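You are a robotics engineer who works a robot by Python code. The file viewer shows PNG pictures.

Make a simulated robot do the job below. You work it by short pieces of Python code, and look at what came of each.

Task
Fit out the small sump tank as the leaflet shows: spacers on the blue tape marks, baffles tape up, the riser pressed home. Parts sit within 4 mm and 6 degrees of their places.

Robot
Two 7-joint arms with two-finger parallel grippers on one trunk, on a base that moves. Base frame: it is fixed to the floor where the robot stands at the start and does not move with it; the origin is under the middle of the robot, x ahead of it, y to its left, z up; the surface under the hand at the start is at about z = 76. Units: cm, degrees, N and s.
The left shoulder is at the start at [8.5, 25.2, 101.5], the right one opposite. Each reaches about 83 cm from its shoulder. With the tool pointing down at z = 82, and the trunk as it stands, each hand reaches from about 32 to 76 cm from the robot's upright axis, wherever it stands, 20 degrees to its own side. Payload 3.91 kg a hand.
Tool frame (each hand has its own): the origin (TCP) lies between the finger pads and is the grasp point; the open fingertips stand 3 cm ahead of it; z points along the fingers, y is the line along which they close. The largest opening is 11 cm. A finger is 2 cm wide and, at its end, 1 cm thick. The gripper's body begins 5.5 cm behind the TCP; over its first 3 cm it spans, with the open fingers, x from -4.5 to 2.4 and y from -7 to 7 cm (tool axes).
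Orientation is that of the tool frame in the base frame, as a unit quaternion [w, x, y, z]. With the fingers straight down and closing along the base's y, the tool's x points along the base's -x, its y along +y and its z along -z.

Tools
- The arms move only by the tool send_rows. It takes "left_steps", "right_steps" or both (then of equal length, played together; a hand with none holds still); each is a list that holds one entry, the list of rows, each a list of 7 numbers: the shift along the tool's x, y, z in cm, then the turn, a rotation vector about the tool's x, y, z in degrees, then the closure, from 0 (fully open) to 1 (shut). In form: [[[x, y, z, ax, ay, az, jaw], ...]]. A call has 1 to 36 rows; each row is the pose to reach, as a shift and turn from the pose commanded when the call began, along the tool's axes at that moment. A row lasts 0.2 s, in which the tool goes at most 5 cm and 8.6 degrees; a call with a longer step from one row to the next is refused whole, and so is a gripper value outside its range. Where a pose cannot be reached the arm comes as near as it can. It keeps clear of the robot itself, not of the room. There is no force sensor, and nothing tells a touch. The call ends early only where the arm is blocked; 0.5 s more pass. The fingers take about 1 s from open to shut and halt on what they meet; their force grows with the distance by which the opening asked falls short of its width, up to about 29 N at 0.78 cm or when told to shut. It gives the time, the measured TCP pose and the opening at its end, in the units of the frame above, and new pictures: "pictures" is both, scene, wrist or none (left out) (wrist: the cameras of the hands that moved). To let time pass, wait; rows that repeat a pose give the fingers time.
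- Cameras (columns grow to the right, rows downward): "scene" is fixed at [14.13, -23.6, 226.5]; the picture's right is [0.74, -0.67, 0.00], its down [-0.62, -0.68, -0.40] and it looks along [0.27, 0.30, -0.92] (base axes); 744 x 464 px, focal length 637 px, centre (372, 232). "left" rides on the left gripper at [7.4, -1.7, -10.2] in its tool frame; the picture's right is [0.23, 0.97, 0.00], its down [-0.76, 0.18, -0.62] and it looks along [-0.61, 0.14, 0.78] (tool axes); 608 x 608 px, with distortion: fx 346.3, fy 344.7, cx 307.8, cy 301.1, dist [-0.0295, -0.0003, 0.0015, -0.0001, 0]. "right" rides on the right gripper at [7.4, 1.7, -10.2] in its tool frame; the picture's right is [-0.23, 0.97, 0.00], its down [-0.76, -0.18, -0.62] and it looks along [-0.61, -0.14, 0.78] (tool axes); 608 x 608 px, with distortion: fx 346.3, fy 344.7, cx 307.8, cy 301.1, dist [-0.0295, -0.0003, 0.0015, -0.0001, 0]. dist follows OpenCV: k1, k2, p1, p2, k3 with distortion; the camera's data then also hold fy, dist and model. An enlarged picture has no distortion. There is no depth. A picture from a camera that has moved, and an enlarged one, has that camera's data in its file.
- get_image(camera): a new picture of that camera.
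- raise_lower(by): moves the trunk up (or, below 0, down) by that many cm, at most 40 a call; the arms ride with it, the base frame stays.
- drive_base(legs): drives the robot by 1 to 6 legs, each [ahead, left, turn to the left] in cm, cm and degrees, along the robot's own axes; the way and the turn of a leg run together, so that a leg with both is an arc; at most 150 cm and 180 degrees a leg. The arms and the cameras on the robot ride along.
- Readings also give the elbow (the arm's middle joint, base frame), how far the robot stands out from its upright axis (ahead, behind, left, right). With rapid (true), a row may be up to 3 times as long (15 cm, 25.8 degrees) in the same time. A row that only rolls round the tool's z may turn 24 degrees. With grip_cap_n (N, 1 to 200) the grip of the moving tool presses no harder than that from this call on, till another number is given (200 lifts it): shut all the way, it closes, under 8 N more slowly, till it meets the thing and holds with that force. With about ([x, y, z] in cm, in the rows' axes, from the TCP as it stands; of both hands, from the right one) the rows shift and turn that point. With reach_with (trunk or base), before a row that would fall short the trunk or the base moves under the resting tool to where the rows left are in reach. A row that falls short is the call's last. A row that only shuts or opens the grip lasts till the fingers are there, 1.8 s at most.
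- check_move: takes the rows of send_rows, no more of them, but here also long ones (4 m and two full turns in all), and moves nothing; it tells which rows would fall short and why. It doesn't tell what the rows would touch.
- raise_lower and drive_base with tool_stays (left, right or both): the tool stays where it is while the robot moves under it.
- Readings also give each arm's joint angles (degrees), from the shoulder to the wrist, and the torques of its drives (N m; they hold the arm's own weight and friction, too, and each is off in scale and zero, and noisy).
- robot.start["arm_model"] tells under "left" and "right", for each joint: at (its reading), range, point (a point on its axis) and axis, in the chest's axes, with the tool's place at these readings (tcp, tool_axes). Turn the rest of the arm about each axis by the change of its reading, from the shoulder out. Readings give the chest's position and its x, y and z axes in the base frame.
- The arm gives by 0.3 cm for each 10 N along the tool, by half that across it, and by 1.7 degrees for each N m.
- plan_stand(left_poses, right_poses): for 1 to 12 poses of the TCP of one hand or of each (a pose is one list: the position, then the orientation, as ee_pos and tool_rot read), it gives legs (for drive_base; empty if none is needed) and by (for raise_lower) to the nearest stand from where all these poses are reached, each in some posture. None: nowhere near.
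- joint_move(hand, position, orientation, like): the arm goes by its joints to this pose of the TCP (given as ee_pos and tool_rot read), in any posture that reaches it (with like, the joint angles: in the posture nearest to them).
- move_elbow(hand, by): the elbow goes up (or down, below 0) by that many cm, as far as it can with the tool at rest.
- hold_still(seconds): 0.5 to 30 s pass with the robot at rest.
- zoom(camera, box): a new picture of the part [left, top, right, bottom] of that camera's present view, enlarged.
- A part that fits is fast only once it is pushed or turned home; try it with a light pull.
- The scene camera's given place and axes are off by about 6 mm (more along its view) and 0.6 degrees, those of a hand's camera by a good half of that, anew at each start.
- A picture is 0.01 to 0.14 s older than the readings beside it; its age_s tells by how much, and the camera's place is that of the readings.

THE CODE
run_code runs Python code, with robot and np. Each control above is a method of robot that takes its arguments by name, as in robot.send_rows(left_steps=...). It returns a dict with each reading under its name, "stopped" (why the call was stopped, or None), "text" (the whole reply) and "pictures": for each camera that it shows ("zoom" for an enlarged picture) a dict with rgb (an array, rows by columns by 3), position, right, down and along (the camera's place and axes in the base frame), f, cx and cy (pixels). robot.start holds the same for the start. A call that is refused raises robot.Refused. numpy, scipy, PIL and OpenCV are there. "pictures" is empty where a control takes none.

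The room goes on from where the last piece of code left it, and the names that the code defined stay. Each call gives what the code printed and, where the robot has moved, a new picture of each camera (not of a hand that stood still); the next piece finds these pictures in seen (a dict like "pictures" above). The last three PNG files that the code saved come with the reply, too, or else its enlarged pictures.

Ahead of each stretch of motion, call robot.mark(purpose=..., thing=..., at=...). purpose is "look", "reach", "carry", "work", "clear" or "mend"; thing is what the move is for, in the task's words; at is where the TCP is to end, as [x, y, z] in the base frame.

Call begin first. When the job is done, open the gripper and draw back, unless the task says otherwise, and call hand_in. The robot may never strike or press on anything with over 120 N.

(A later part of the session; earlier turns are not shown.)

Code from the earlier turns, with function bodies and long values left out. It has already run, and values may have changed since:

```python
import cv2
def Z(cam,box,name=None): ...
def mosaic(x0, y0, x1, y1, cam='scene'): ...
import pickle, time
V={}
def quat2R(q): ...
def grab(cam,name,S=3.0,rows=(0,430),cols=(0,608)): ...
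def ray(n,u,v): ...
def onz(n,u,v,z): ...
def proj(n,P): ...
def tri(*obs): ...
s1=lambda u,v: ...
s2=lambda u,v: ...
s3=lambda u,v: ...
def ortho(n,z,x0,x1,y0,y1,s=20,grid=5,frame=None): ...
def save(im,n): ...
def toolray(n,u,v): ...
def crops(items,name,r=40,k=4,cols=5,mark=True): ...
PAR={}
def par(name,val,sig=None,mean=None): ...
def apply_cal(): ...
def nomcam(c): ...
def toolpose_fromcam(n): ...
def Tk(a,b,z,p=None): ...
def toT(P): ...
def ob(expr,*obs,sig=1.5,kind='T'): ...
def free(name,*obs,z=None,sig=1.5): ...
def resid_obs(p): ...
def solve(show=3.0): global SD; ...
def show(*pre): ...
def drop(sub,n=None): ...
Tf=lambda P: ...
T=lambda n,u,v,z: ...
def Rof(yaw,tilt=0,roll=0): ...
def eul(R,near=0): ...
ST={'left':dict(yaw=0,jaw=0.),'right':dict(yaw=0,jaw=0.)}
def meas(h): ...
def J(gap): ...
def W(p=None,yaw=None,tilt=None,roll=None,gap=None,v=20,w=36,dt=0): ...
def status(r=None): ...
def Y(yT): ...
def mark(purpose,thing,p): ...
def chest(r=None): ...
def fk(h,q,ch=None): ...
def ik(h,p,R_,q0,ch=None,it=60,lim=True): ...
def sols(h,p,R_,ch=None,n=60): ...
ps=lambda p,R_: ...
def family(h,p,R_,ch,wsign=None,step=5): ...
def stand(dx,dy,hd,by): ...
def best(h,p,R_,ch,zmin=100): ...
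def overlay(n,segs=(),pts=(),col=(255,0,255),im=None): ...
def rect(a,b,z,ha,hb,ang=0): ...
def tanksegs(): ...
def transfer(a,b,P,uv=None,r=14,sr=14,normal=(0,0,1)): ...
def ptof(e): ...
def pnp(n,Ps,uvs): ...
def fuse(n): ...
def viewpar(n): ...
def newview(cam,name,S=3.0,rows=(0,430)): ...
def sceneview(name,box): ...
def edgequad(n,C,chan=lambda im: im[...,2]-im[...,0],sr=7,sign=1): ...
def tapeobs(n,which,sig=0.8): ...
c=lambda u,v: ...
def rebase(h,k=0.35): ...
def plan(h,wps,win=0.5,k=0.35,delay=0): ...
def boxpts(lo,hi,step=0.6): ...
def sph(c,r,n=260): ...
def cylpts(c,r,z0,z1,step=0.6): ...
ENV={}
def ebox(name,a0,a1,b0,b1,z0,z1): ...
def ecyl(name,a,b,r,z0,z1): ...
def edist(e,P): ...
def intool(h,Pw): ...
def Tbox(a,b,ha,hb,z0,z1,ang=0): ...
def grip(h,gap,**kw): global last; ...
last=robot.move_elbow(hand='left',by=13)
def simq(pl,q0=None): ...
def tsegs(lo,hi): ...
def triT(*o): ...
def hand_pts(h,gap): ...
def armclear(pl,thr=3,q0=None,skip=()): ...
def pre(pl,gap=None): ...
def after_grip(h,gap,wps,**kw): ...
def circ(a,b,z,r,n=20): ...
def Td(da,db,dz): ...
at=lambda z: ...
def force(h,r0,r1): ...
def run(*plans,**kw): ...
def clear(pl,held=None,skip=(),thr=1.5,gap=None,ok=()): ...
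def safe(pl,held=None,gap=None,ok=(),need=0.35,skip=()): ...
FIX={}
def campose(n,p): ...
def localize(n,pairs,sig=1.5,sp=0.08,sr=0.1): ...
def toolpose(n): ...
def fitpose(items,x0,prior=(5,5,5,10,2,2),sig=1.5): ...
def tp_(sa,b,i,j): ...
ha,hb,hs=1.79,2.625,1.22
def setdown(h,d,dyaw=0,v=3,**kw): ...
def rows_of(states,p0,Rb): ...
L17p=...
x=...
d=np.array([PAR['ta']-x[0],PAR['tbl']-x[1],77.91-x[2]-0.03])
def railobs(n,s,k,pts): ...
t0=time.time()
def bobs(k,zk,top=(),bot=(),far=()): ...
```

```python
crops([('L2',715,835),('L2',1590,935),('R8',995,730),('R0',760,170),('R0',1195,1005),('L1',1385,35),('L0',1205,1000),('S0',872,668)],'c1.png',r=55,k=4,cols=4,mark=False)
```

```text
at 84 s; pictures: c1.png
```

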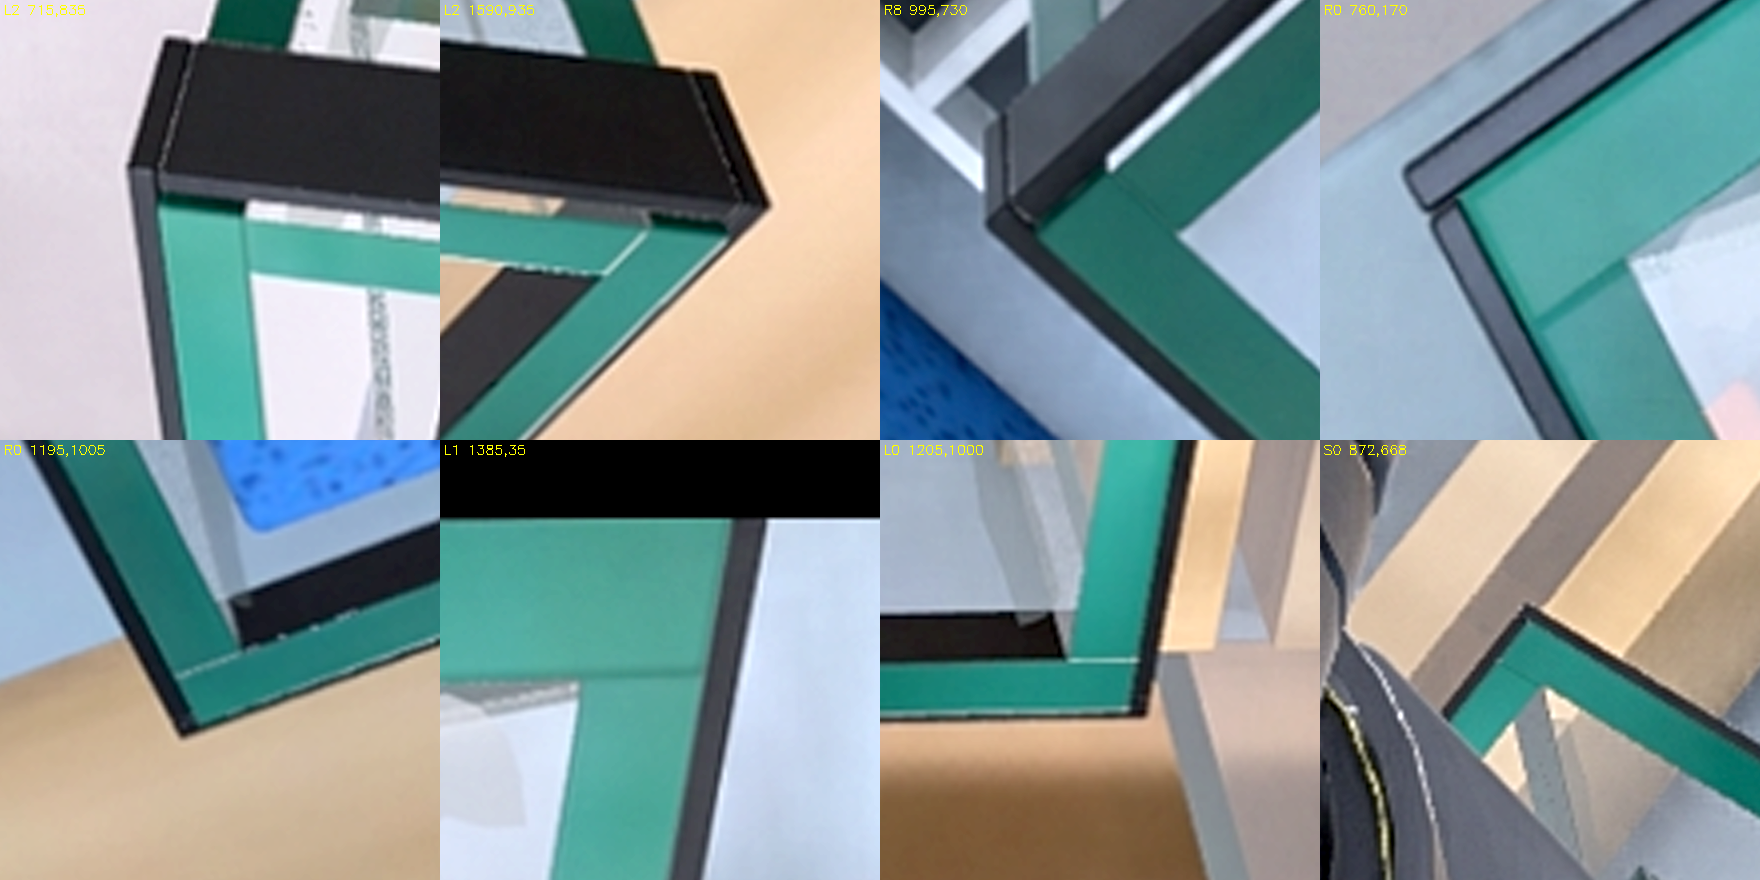

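```python
drop('(-Ai,-Bi,zt)');drop('(Ai,-Bi,zt)')
ob('(-Ai,Bi,zt)',('L2',722.5,848.3),sig=1);ob('(Ai,Bi,zt)',('L2',1576.8,948.3),('L0',1196.8,999.8),('S0',873.3,675),sig=1);ob('(-Ai,-Bi,zt)',('R0',782,180),sig=1);ob('(Ai,-Bi,zt)',('R0',1200.5,1002.5),sig=1)
solve(show=4.5);show('Lb','zbb','Ai','Bi','zt','qG','tx','ty','th','zf')
ebox('bafG',5,25.8,25.2,26.1,77,92.7);ebox('bafB2',5,25.8,30.6,31.5,77,93.7);ebox('bafY',5,25.8,36.4,36.9,77,89.7);ebox('bafB1',5,25.8,41.4,42.3,77,93.7)
p=ST['left']['p']; gG=Tk(12.4,25.8,91.7)
pl=after_grip('left',6.7,[W(p+[0,0,4],v=14),W(Tk(4.2,11.5,96),v=22),W(Tk(6,14,102),v=22),W(Tk(12.4,25.8,102),Y(0),0,0,gap=2.6,v=20),W(Tk(12.4,25.8,96),v=14),W(gG,v=9)],k=0.2)
if safe(pl,ok=('fing-floor','fing-spFL')):
    mark('reach','green baffle',gG); run(pl); newview('left','L19')
    def bsegs(a0,bt,bb,z0,z1,L=None):
        L=L or PAR['Lb']; S=[]
        for t in (-.24,.24):
            C=[Tk(a0,bb+t,z0),Tk(a0+L,bb+t,z0),Tk(a0+L,bt+t,z1),Tk(a0,bt+t,z1)]; S+=[(C[i],C[(i+1)%4]) for i in range(4)]
        return S
    save(overlay('L19',bsegs(PAR['qG_a'],PAR['qG_bt'],PAR['qG_bb'],PAR['zbb'],PAR['qG_z'])+tanksegs()),'c1.png')
```

```text
rms 0.79 302
   (-fw,5.5,fz) L0 [1268.  904.] [-4.39  1.54]
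tx=40.49±0.02; ty=13.55±0.02; th=14.52±0.04; zf=77.94±0.08; zt=95.87±0.08; Ai=10.49±0.01; Bi=19.48±0.02; ther_a=2.22±0.04; ther_b=-28.47±0.04; ther_z=91.40±0.11; Lb=20.81±0.05; zbb=77.72±0.08; qG_a=5.00±0.02; qG_bt=25.50±0.03; qG_bb=25.86±0.04; qG_df=0.04±0.07; qG_z=92.69±0.09
left 17 rows; clearance: fing-floor 0.32@1.0, fing-spFL 0.69@0.0, fing-bafG 0.7@17.0, body-ledge1F 1.36@3.5, fing-table 1.38@1.0, body-wallF 1.45@17.0, body-wallL 1.45@17.0
  arm: {('fore', 'wallL'): (1.3, 0)} | margin [ 42.  68.  39.  26.  68.  24. 100.] elbow z min 111 end [ 118.   55. -102.   91.   92.  -81.   36.  -14.   41.  116.]
17 rows
left base [45.97 41.6  91.65] T [12.34 25.78 91.65] yawT/tilt/roll [0.18 0.   0.  ] err [-0.05 -0.04 -0.05] gap 2.65 
    q [115.3, 54.9, -99.3, 90.3, 90.2, -81.1, 35.7] elbow [16.48, 49.71, 115.42] tq [15.01, 0.16, 9.23, -0.43, -0.06, 0.07, 0.02]
right base [ 55.68  -5.04 104.69] T [ 10.05 -21.81 104.69] yawT/tilt/roll [57.91 -0.12  0.23] err [-0.14 -0.14 -0.15] gap 5.39 
    q [118.4, 28.1, -81.2, 93.1, -86.5, 100.1, -172.6] elbow [47.3, -34.26, 118.03] tq [17.27, 0.75, 6.3, -0.36, 0.04, 0.05, 0.01]
t 88.4 stopped None chest [6.43, -5.18, 116.5] base [2.74, -6.31, 14.1]
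at 88 s; pictures: scene, left, c1.png
```

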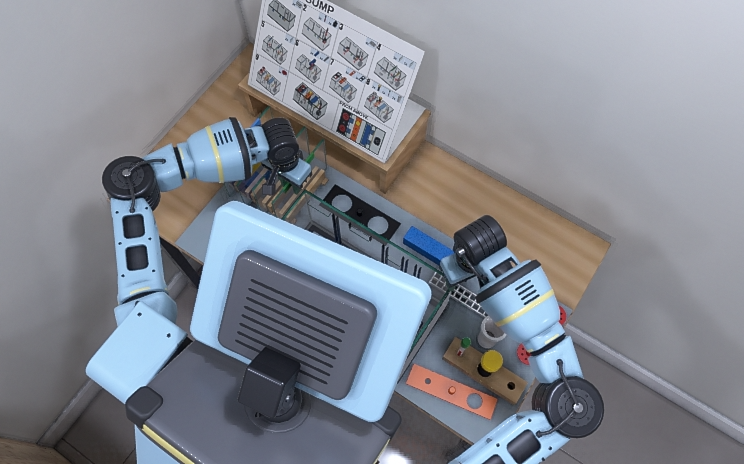

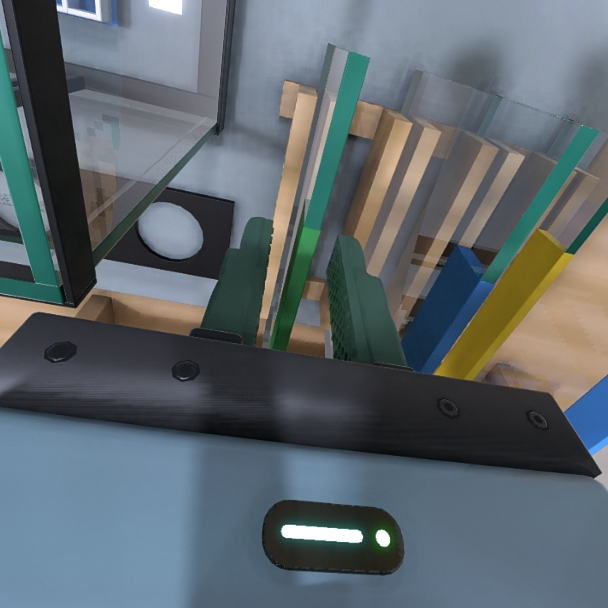

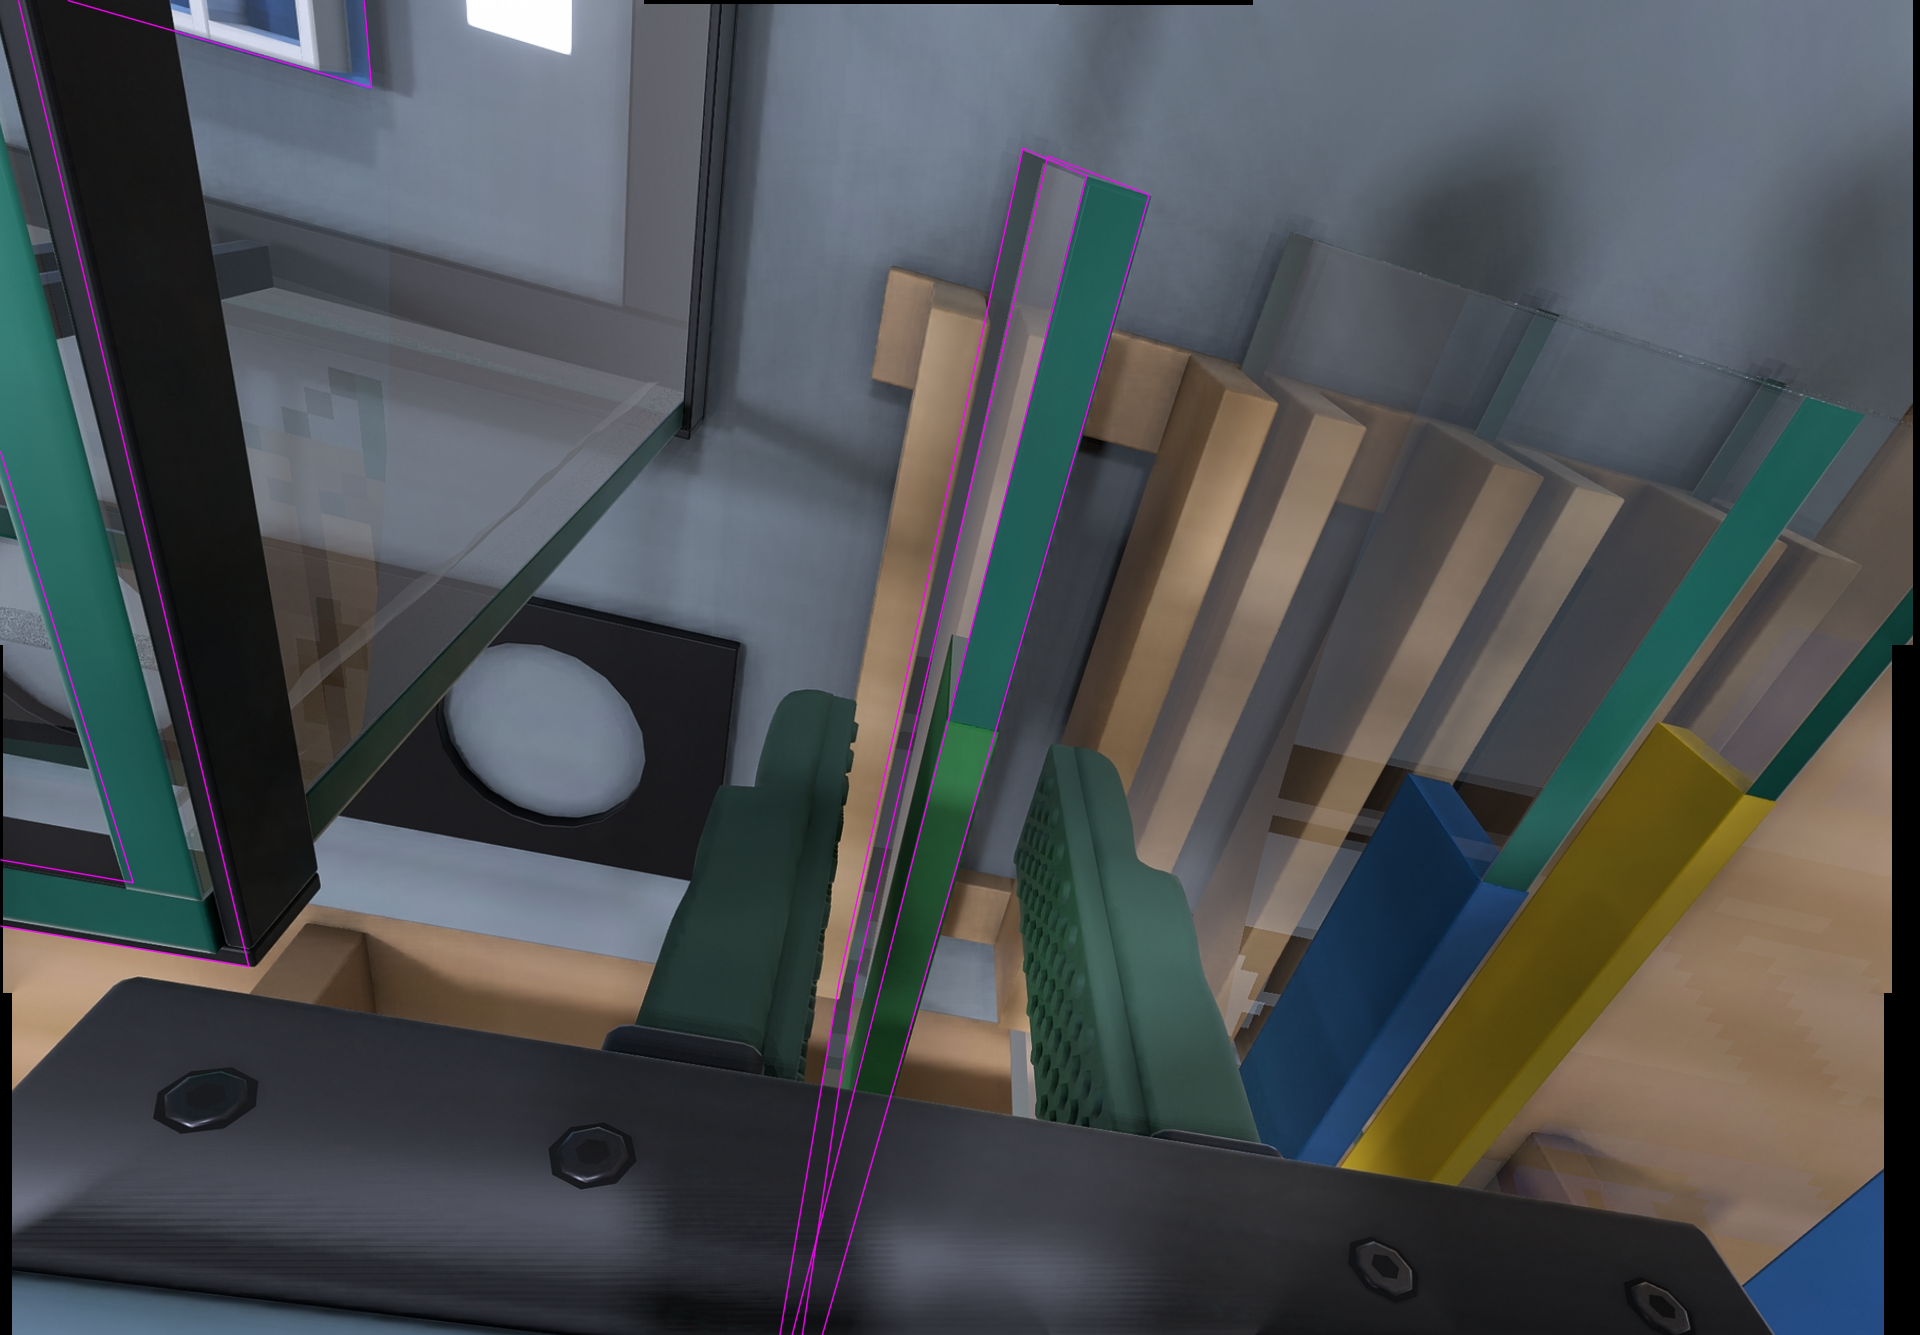

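```python
def tcp_for(Ct,target,R_): return target-R_@np.array(Ct)
g=grip('left',0)
tp,R_=toolpose('L19')
C1=R_.T@(Tk(PAR['qG_a'],25.8,PAR['zbb'])-tp); C1[1]=0; print('C1',C1)
def bafpts(C1,H): return boxpts([C1[0]-20.81,-.24,C1[2]-H],[C1[0],.24,C1[2]],0.5)
held=bafpts(C1,14.97)
hov=tcp_for(C1,Tk(-10.49+0.3,PAR['sl1'],95.87+0.9),Rof(Y(0),-2.5)); print(toT(hov))
p=ST['left']['p']; ENV.pop('bafG')
pl=plan('left',[W(p+[0,0,4],v=8),W(p+[0,0,22],v=20),W(hov+[0,0,2.6],Y(0),-2.5,0,v=20),W(hov,v=6)],k=0)
if 0.2<g<0.7 and safe(pl,held,g,ok=('held-rack','held-table')):
    mark('carry','green baffle',hov-[0,0,18.5]); run(pl); newview('left','L20')
    def toolsegs(n,S):
        tp,R_=toolpose(n); return [(tp+R_@a,tp+R_@b) for a,b in S]
    def railsegs():
        S=[]
        for s in (1,-1):
            for i in range(4):
                for o in (-.67,.67): S.append((Tk(s*9.82,PAR[f'sl{i}']+o,93.7),Tk(s*10.49,PAR[f'sl{i}']+o,93.7)))
        return S
    save(overlay('L20',tanksegs()+railsegs()+toolsegs('L20',tsegs([C1[0]-20.81,-.24,C1[2]-14.97],[C1[0],.24,C1[2]]))),'c1.png')
```

```text
left gap 0.47 stopped None
C1 [ 7.3   0.   13.93]
[ -3.51  -2.52 111.01]
left 20 rows; clearance: held-rack -2.23@0.0, held-table 0.97@0.0, held-wallN 1.06@20.0, body-wallF 1.45@0.0, body-wallL 1.45@0.0
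  arm: clear | margin [31. 50. 48. 28. 51. 10. 82.] elbow z min 115 end [138.  27. -88. 116. 111. -92.  90.  -7.  28. 128.]
20 rows
left base [ 37.65  10.2  111.04] T [ -3.59  -2.54 111.04] yawT/tilt/roll [-0.04 -2.19  0.05] err [-0.07 -0.04  0.03] gap 0.47 
    q [140.1, 27.4, -89.9, 116.0, 112.9, -90.6, 88.8] elbow [26.26, 38.76, 128.62] tq [14.41, 0.01, 9.35, -3.39, -0.31, 0.09, 0.05]
right base [ 55.7   -5.03 104.68] T [ 10.07 -21.8  104.68] yawT/tilt/roll [57.91 -0.12  0.23] err [-0.12 -0.13 -0.16] gap 5.39 
    q [118.9, 28.1, -81.0, 93.1, -86.3, 100.4, -172.4] elbow [47.35, -34.22, 117.83] tq [17.08, 1.36, 6.57, -0.54, 0.03, 0.04, -0.02]
t 93.6 stopped None chest [6.54, -5.18, 116.14] base [2.74, -6.31, 14.1]
at 94 s; pictures: scene, left, c1.png
```

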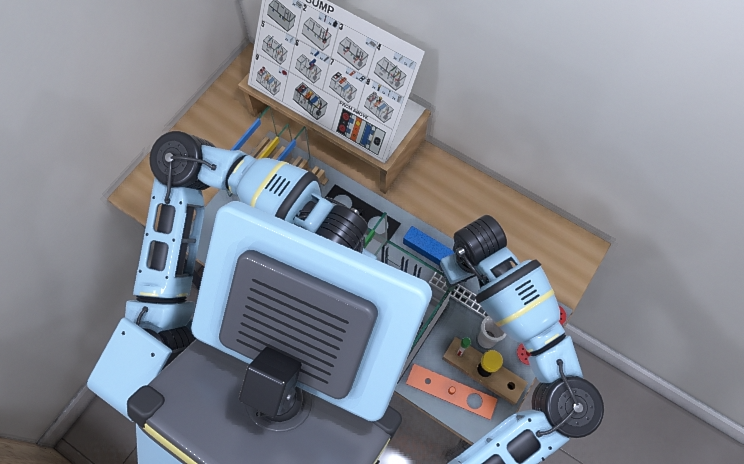

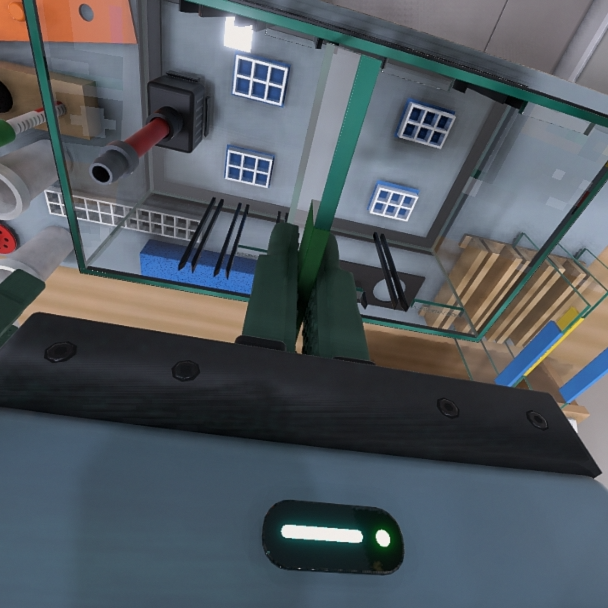

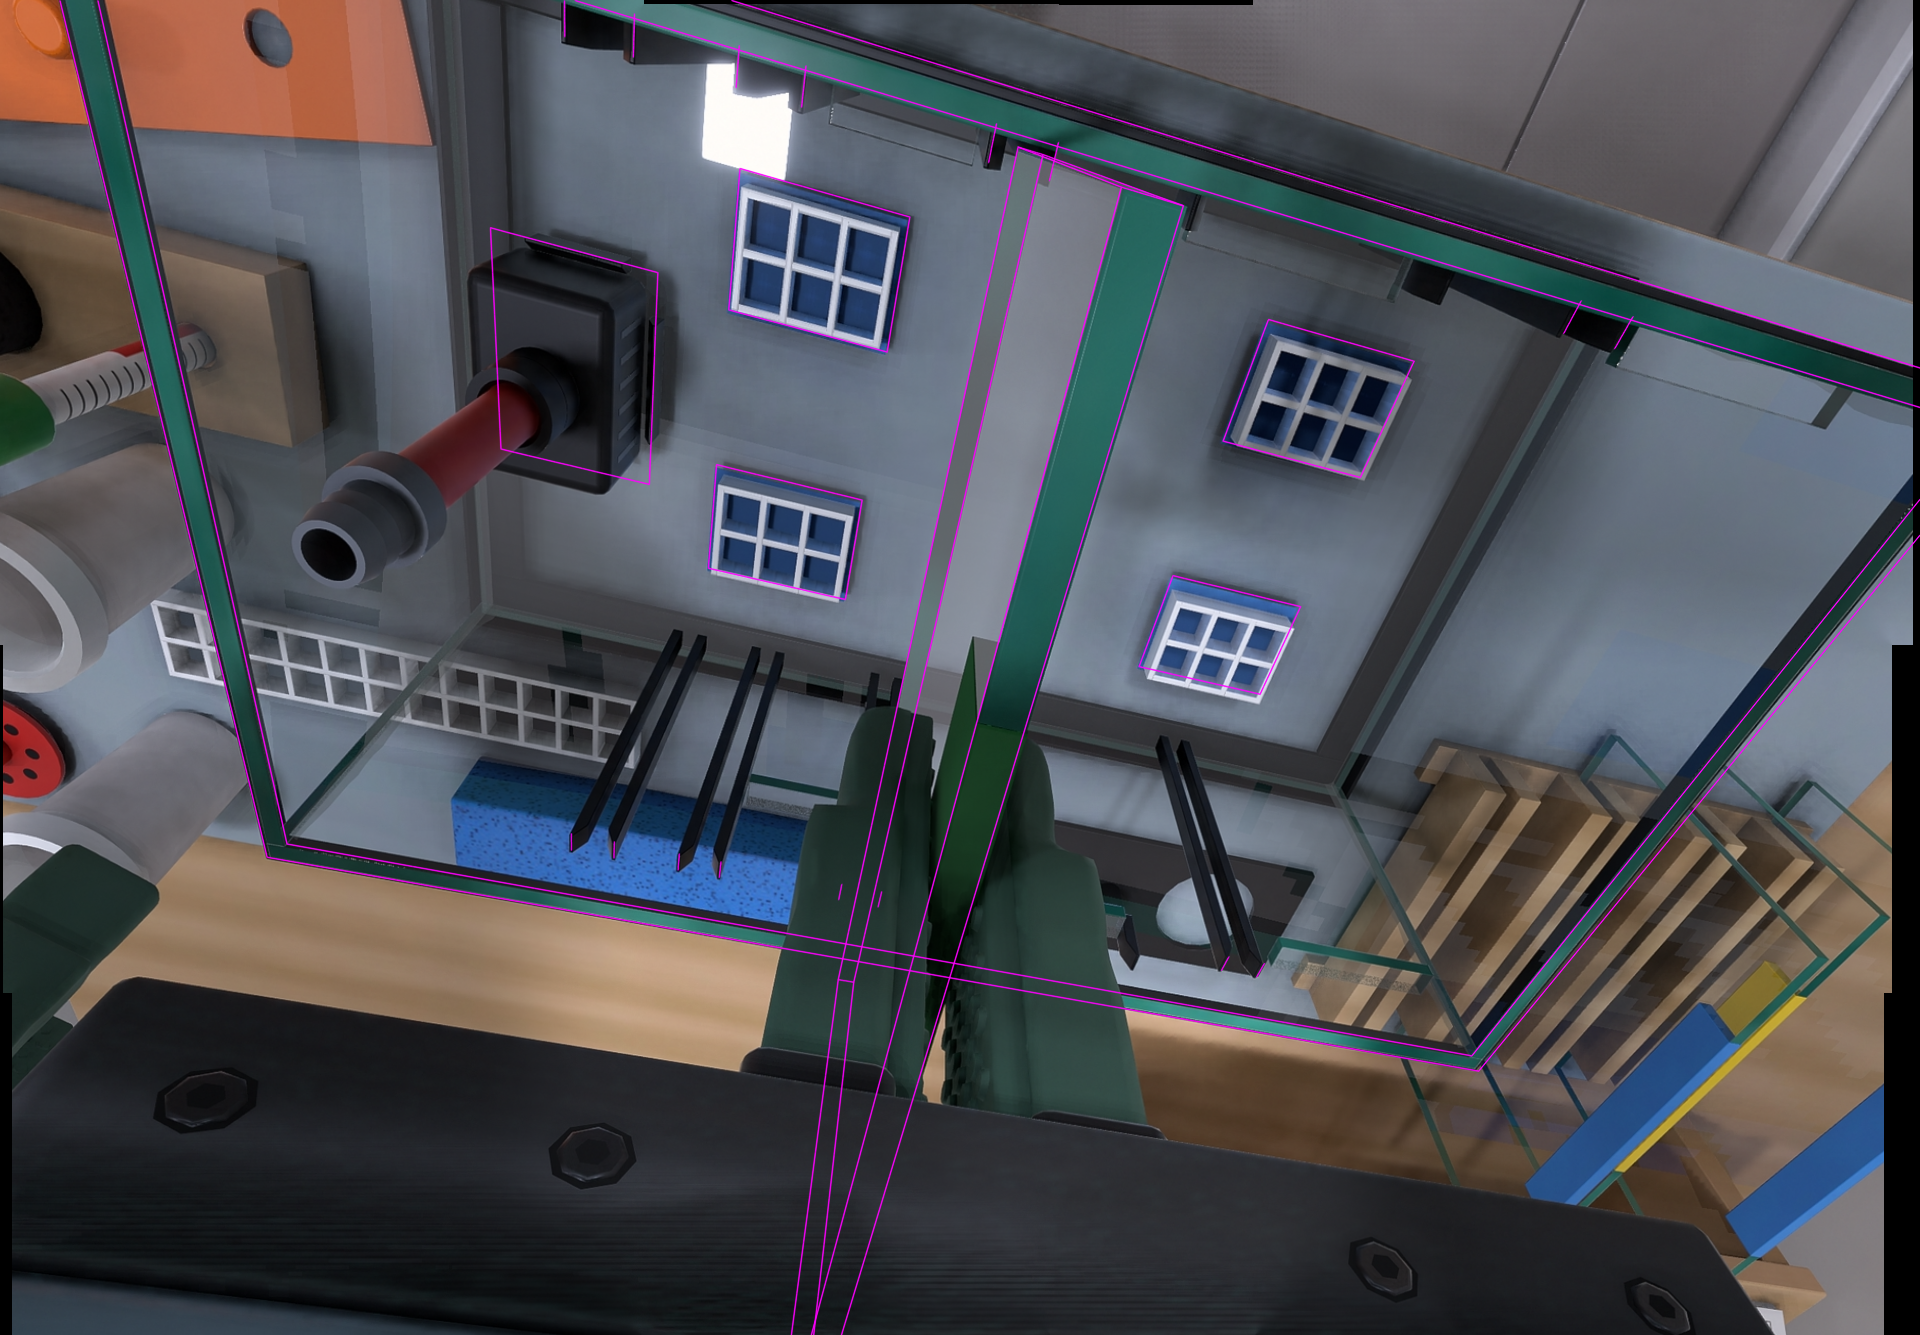

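```python
def autoloc(n,exprs,src,show=True):
    """localize a view by matching known tank points from other views"""
    pairs=[]
    for e in exprs:
        P=ptof(e); uv=proj(n,P)
        if not(20<uv[0]<1890 and 20<uv[1]<1300): continue
        best=(None,0)
        for s in src:
            us=proj(s,P)
            if not(20<us[0]<1890 and 20<us[1]<1300): continue
            c,sc=transfer(s,n,P,r=12,sr=10)
            if sc>best[1]: best=(c,sc)
        if best[1]>0.85: pairs.append((e,best[0]))
    localize(n,pairs); return pairs
localize('L20',[('(Ai,-Bi,zt)',(285,844)),('(Ai,Bi,zt)',(1471,1054)),(tp_(-1,'tbr',-1,-1),(739,170)),(tp_(-1,'tbr',-1,1),(911,217)),(tp_(1,'tbr',-1,-1),(717,465)),(tp_(1,'tbr',-1,1),(862,500)),(tp_(-1,'tbl',-1,-1),(1268,320)),(tp_(-1,'tbl',-1,1),(1413,361)),(tp_(1,'tbl',-1,-1),(1173,576)),(tp_(1,'tbl',-1,1),(1301,606))])
sceneview('S5',(345,195,415,265))
def bafview(n,sn,C1,H):
    S=tanksegs()+railsegs()+toolsegs(n,tsegs([C1[0]-20.81,-.24,C1[2]-H],[C1[0],.24,C1[2]]))
    tp,R_=toolpose(n); c1=tp+R_@C1; c2=tp+R_@(C1-[20.81,0,0]); print('C1',toT(c1),'C2',toT(c2))
    def big(n,uv,r,k):
        A=np.array([[k,0,k*(r-uv[0])],[0,k,k*(r-uv[1])]],float); im=cv2.warpAffine(V[n]['rgb'],A,(2*r*k,2*r*k),flags=cv2.INTER_CUBIC)
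        V['tmp']=dict(V[n],rgb=im,f=V[n]['f']*k,cx=k*(V[n]['cx']-uv[0]+r),cy=k*(V[n]['cy']-uv[1]+r)); o=overlay('tmp',S); V.pop('tmp'); return cv2.addWeighted(im,.45,o,.55,0)
    ims=[big(n,proj(n,c1),60,6)]
    if sn: ims.append(big(sn,proj(sn,c2),90,4))
    save(np.hstack(ims),'c1.png'); return toT(c1),toT(c2)
bafview('L20','S5',C1,14.97)
```

```text
L20 corr [ 0.   -0.    0.01 -0.01  0.03 -0.01] res px [1.9 1.7 1.4 1.6 0.8 0.2 0.4 0.5 0.7 1. ] TCP [ -3.58  -2.58 111.05] cmd [ -3.51  -2.52 111.01]
6.00015688735488 345.0007059746372 194.98430121584522
C1 [-10.36  -2.58  96.86] C2 [10.44 -2.61 97.62]
at 94 s; pictures: c1.png
```

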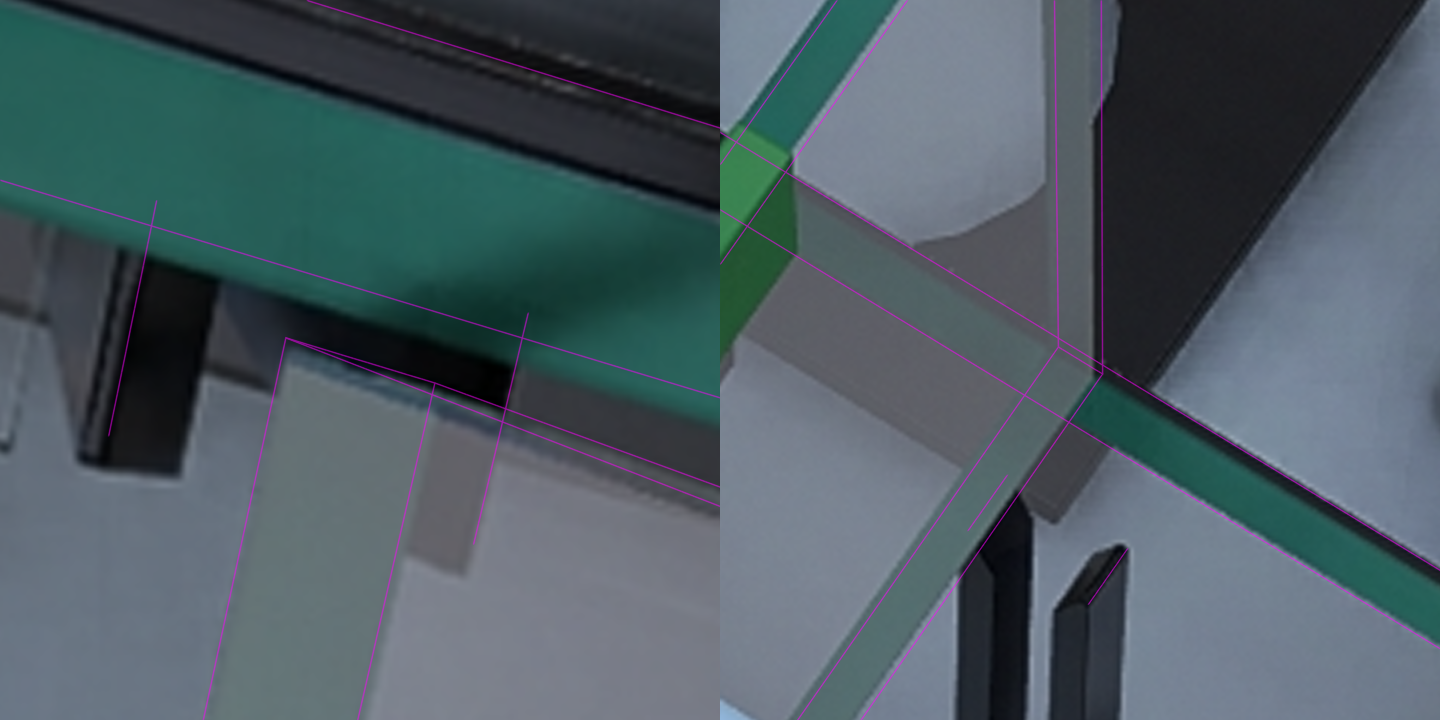

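```python
def viaC(h,C,steps):
    c0=ST[h]['p']+ST[h]['R']@C; y0,t0_,r0=eul(ST[h]['R'],ST[h]['yaw']); w=[]
    for d,tilt,v,*dy in steps:
        y=y0+(dy[0] if dy else 0); w.append(W(c0+Td(*d)-Rof(y,tilt,r0)@C,y,tilt,r0,v=v))
    return w
r_free=dict(last)
pl=plan('left',viaC('left',C1,[((0.10,0.04,-0.9),-2.5,3),((0.10,0.04,-1.15),-2.5,2),((-0.10,0.04,-1.45),-2.5,1.2),((-0.08,0.04,-2.2),-2.0,2.5),((-0.02,0.04,-5.0),-0.35,4)]),k=0,win=0.25)
run(pl); print('force',force('left',r_free,last))
newview('left','L21'); sceneview('S6',(345,195,415,265))
localize('L21',[]) if False else None
bafview('L21','S6',C1,14.97)
```

```text
11 rows
left base [ 38.12  10.44 105.69] T [ -3.07  -2.42 105.69] yawT/tilt/roll [-0.16 -0.47 -0.06] err [-0.09  0.04 -0.06] gap 0.47 
    q [135.3, 27.5, -94.1, 117.8, 107.7, -86.6, 89.2] elbow [26.96, 39.3, 125.74] tq [14.71, 1.09, 9.86, -3.25, -0.29, 0.02, -0.01]
right base [ 55.69  -5.05 104.7 ] T [ 10.05 -21.82 104.7 ] yawT/tilt/roll [57.91 -0.28  0.2 ] err [-0.13 -0.15 -0.14] gap 5.39 
    q [119.0, 28.1, -80.9, 93.2, -86.2, 100.5, -172.4] elbow [47.35, -34.22, 117.83] tq [17.34, 0.89, 6.18, -0.35, 0.0, 0.05, -0.14]
t 96.1 stopped None chest [6.59, -5.13, 116.11] base [2.74, -6.32, 14.1]
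force [-0.91  2.03  1.99]
6.00015688735488 345.0007059746372 194.98430121584522
C1 [-10.29  -2.44  91.72] C2 [10.52 -2.51 91.9 ]
at 96 s; pictures: scene, left, c1.png
```

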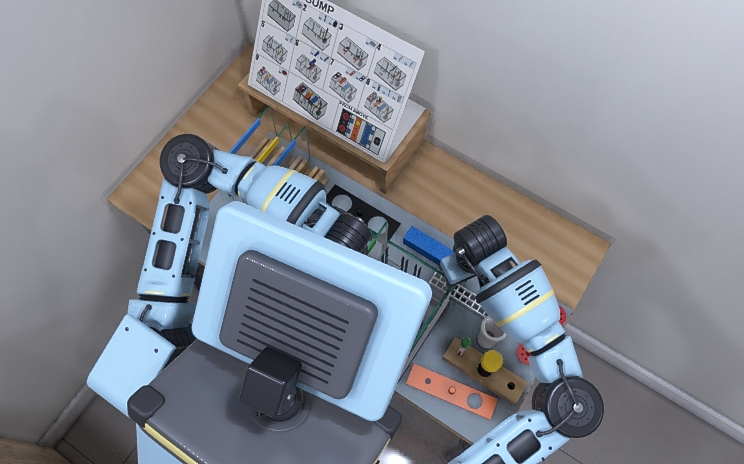

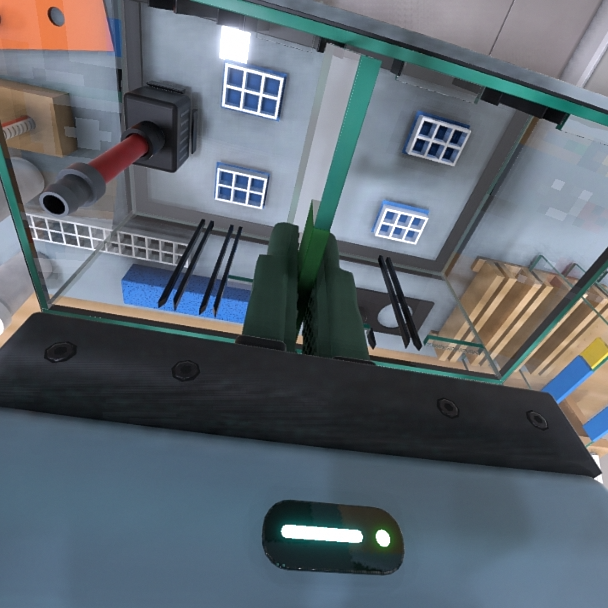

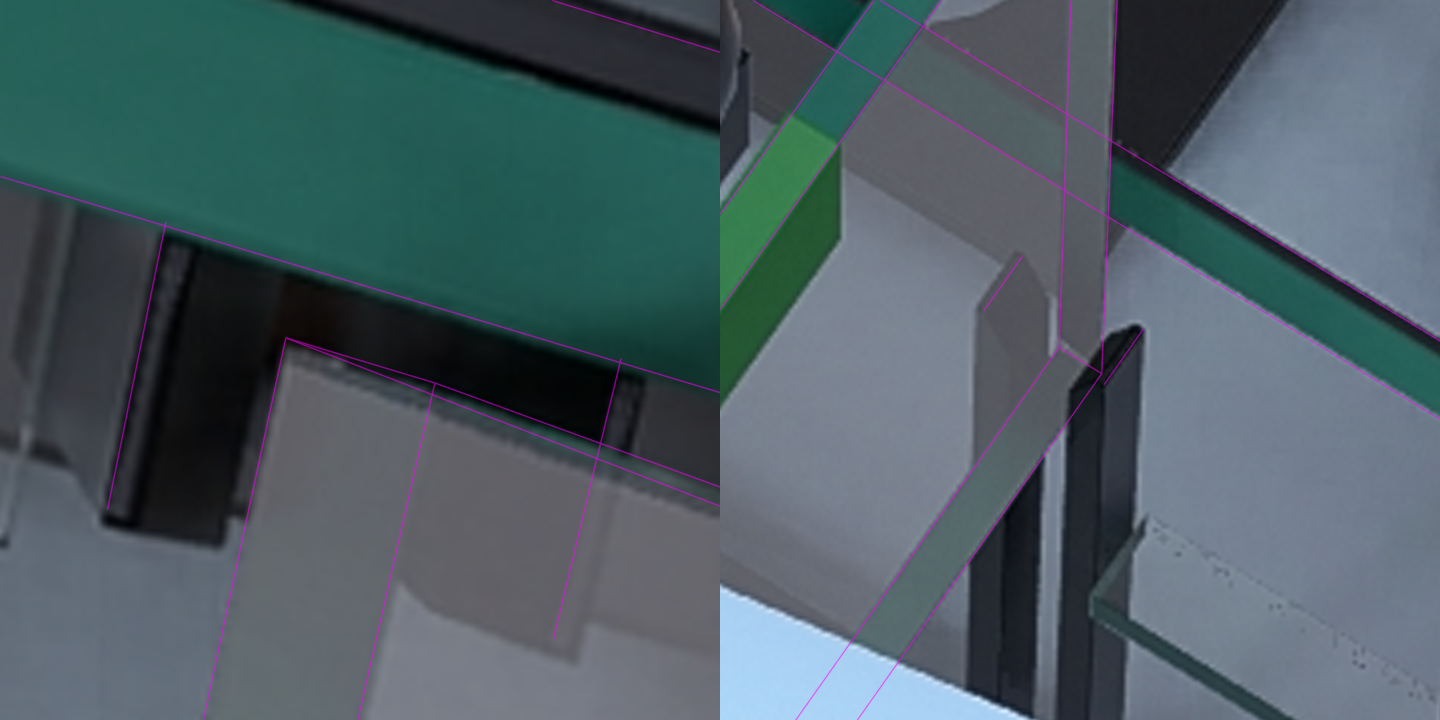

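```python
pl=plan('left',viaC('left',C1,[((-0.07,0,-3),-0.2,8),((-0.07,-0.02,-12.6),-0.2,10),((-0.07,-0.02,-13.85),-0.2,3)]),k=0,win=0.4)
if safe(pl,gap=0.5):
    run(pl); print('force',force('left',r_free,last))
    newview('left','L22'); sceneview('S7',(345,195,415,265)); bafview('L22','S7',C1,14.97)
```

```text
left 11 rows; clearance: all > 1.5
  arm: clear | margin [35. 49. 41. 24. 57. 29. 79.] elbow z min 118 end [ 123.   26. -106.  120.   89.  -76.   93.   -5.   27.  118.]
11 rows
left base [38.15 10.32 91.84] T [-3.07 -2.54 91.84] yawT/tilt/roll [-0.16 -0.13 -0.1 ] err [-0.03 -0.06 -0.04] gap 0.47 
    q [122.4, 25.8, -106.0, 119.4, 89.5, -75.8, 92.9] elbow [29.45, 38.85, 118.44] tq [15.03, 0.97, 9.55, -0.8, -0.12, 0.09, -0.05]
right base [ 55.7   -5.04 104.69] T [ 10.06 -21.81 104.69] yawT/tilt/roll [57.91 -0.12  0.23] err [-0.12 -0.14 -0.15] gap 5.39 
    q [118.9, 28.1, -81.0, 93.1, -86.3, 100.4, -172.4] elbow [47.35, -34.22, 117.83] tq [17.57, 0.95, 6.49, -0.65, 0.04, 0.07, -0.07]
t 98.6 stopped None chest [6.5, -5.21, 116.19] base [2.74, -6.31, 14.1]
force [-6.49  2.86  5.89]
6.00015688735488 345.0007059746372 194.98430121584522
C1 [-10.38  -2.53  77.92] C2 [10.42 -2.59 77.94]
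at 99 s; pictures: scene, left, c1.png
```

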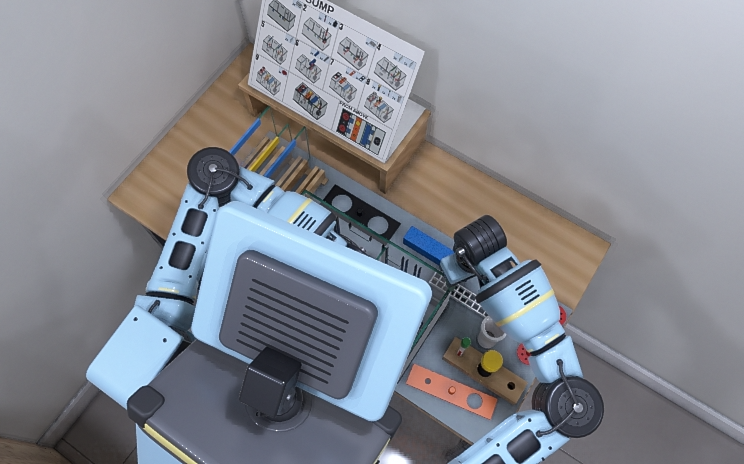

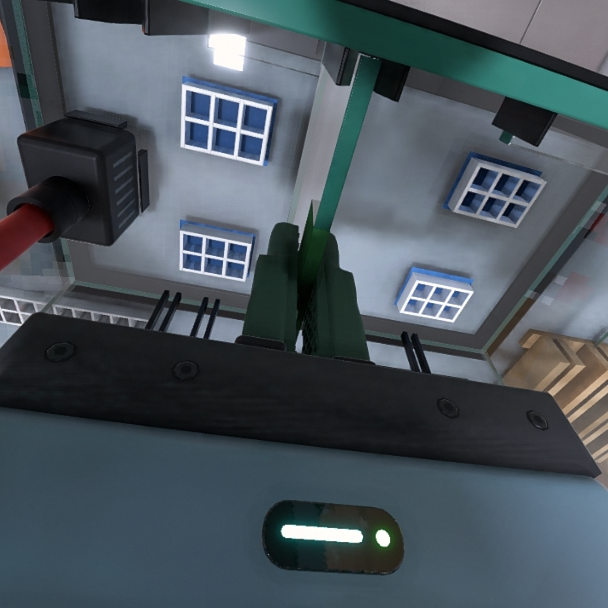

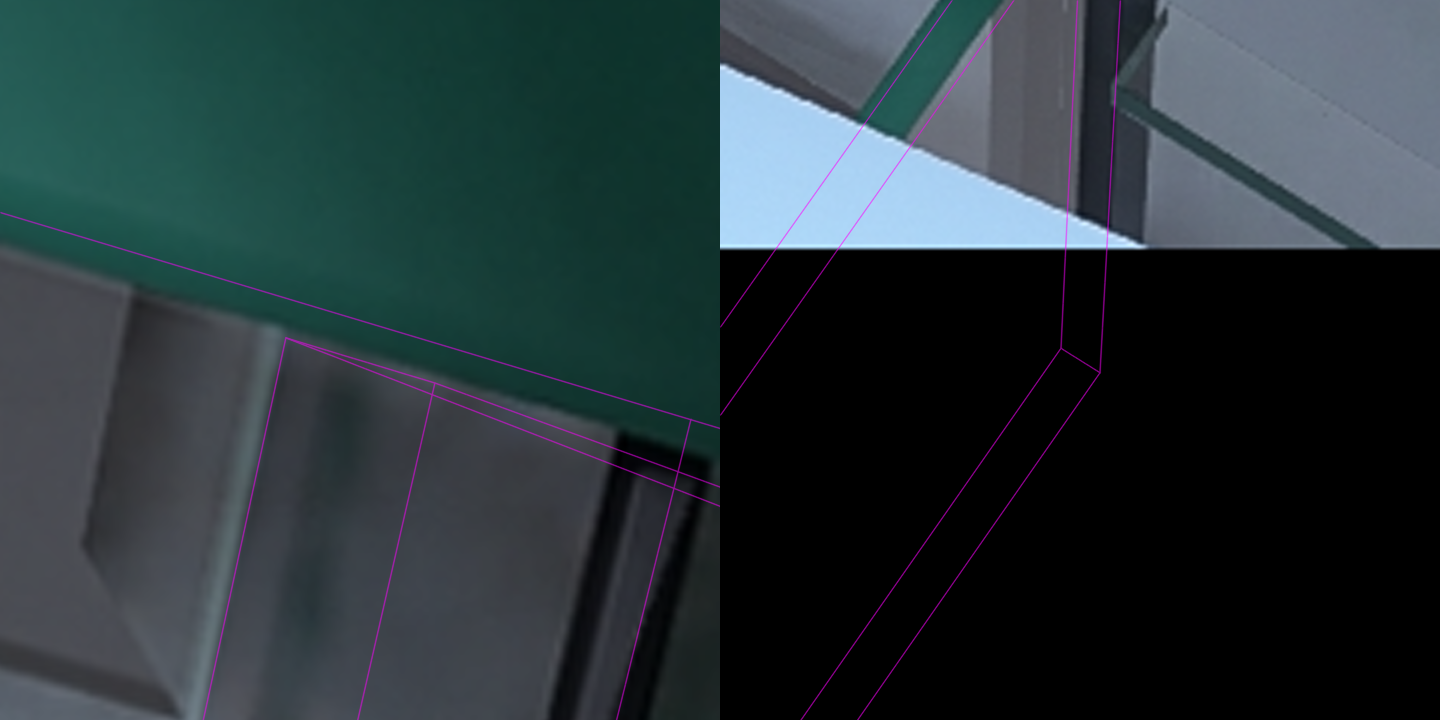

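```python
ebox('tG',-10.4,10.4,-2.77,-2.27,77.9,92.95)
ENV['sock2']=('c',21.0,-33.0,2.8,77,88.1)
print('sock2',triT(('S3',709,280),('R8',260,497)),'sock1',PAR['sock1_a'],PAR['sock1_b'],PAR['sock1_z'])
p=ST['left']['p']; gY=Tk(10.9,36.66,89.2)
pl=after_grip('left',2.4,[W(p+[0,0,5],v=14),W(Tk(-2.5,0,102),v=22),W(Tk(10.9,35,102),Y(0),0,0,gap=2.6,v=22),W(Tk(10.9,36.66,98),v=14),W(Tk(10.9,36.66,93),v=14),W(gY,v=9)],k=0)
pr=pre(plan('right',[W(Tk(15.3,-20.3,104),Y(-60),20,0,gap=1.5,w=42),W(Tk(15.3,-20.3,100),Y(-90),30,0,gap=0.62,w=42)],k=1))
if safe(pl,ok=('fing-tG',)) and safe(pr):
    mark('reach','yellow baffle',gY); run(pl,pr); newview('left','L23'); newview('right','R9')
    save(overlay('L23',bsegs(PAR['qYw_a'],PAR['qYw_bt'],PAR['qYw_bb'],PAR['zbb'],PAR['qYw_z'])),'c1.png')
    save(overlay('R9',tanksegs()+rect(15.3,-23.5,78.1,1.75,10.15,0.3)),'c2.png')
```

```text
sock2 (array([ 21.57, -33.82,  88.58]), [0.03, 0.03]) sock1 9.250546458616466 -32.12704295279786 88.0784043950817
left 21 rows; clearance: fing-tG 0.66@3.5, body-bafB2 1.0@21.0, body-bafB1 1.0@21.0, fing-bafY 1.04@21.0
  arm: clear | margin [38. 49. 40. 23. 62. 23. 79.] elbow z min 115 end [ 119.   63. -107.   84.   93.  -76.   20.  -18.   44.  115.]
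right 22 rows; clearance: all > 1.5
  arm: {('IK', 'fail'): (-9, 0)} | margin [50. 44. 64. 51. 78. 10.  1.] elbow z min 113 end [110.  34. -80.  84. -75.  74. -42.  -7. -51. 113.]
  NOT RUN: every row is in reach
at 99 s; pictures: scene
```

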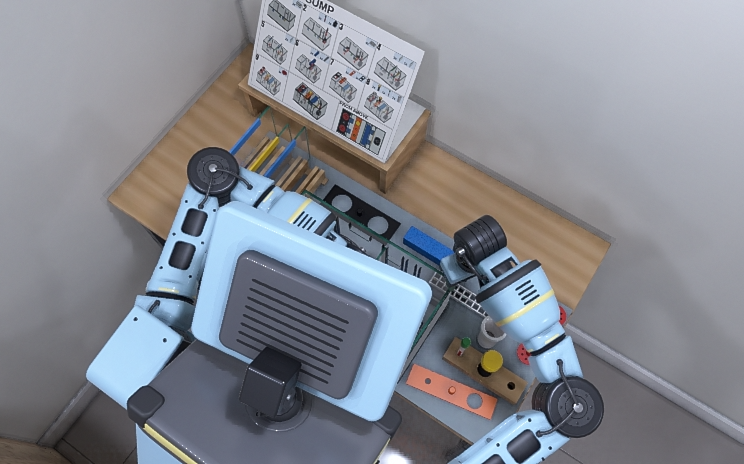

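```python
ENV['sock2']=('c',21.55,-33.8,2.8,77,88.3)
mark('reach','yellow baffle',gY); run(pl,pr); newview('left','L23'); newview('right','R9')
save(overlay('L23',bsegs(PAR['qYw_a'],PAR['qYw_bt'],PAR['qYw_bb'],PAR['zbb'],PAR['qYw_z'])),'c1.png')
save(overlay('R9',tanksegs()+rect(15.3,-23.5,78.1,1.75,10.15,0.3)),'c2.png')
```

```text
22 rows
left base [41.78 51.83 89.26] T [10.85 36.73 89.26] yawT/tilt/roll [-0.04  0.03  0.23] err [-0.07  0.05  0.06] gap 2.58 
    q [118.1, 63.6, -107.0, 83.7, 93.3, -76.0, 19.6] elbow [11.78, 51.57, 115.5] tq [13.7, -0.13, 9.05, -0.65, 0.01, 0.0, -0.03]
right base [ 60.24  -2.22 100.03] T [ 15.17 -20.22 100.03] yawT/tilt/roll [-90.32  29.85   0.34] err [-0.15  0.04  0.03] gap 0.8 
    q [112.9, 34.3, -85.0, 84.6, -72.2, 71.0, -42.6] elbow [46.65, -37.7, 114.54] tq [18.26, 0.36, 6.97, -0.34, 0.32, -0.33, 0.01]
t 103.6 stopped None chest [6.55, -5.09, 116.38] base [2.74, -6.31, 14.1]
at 104 s; pictures: scene, right, left, c1.png, c2.png
```

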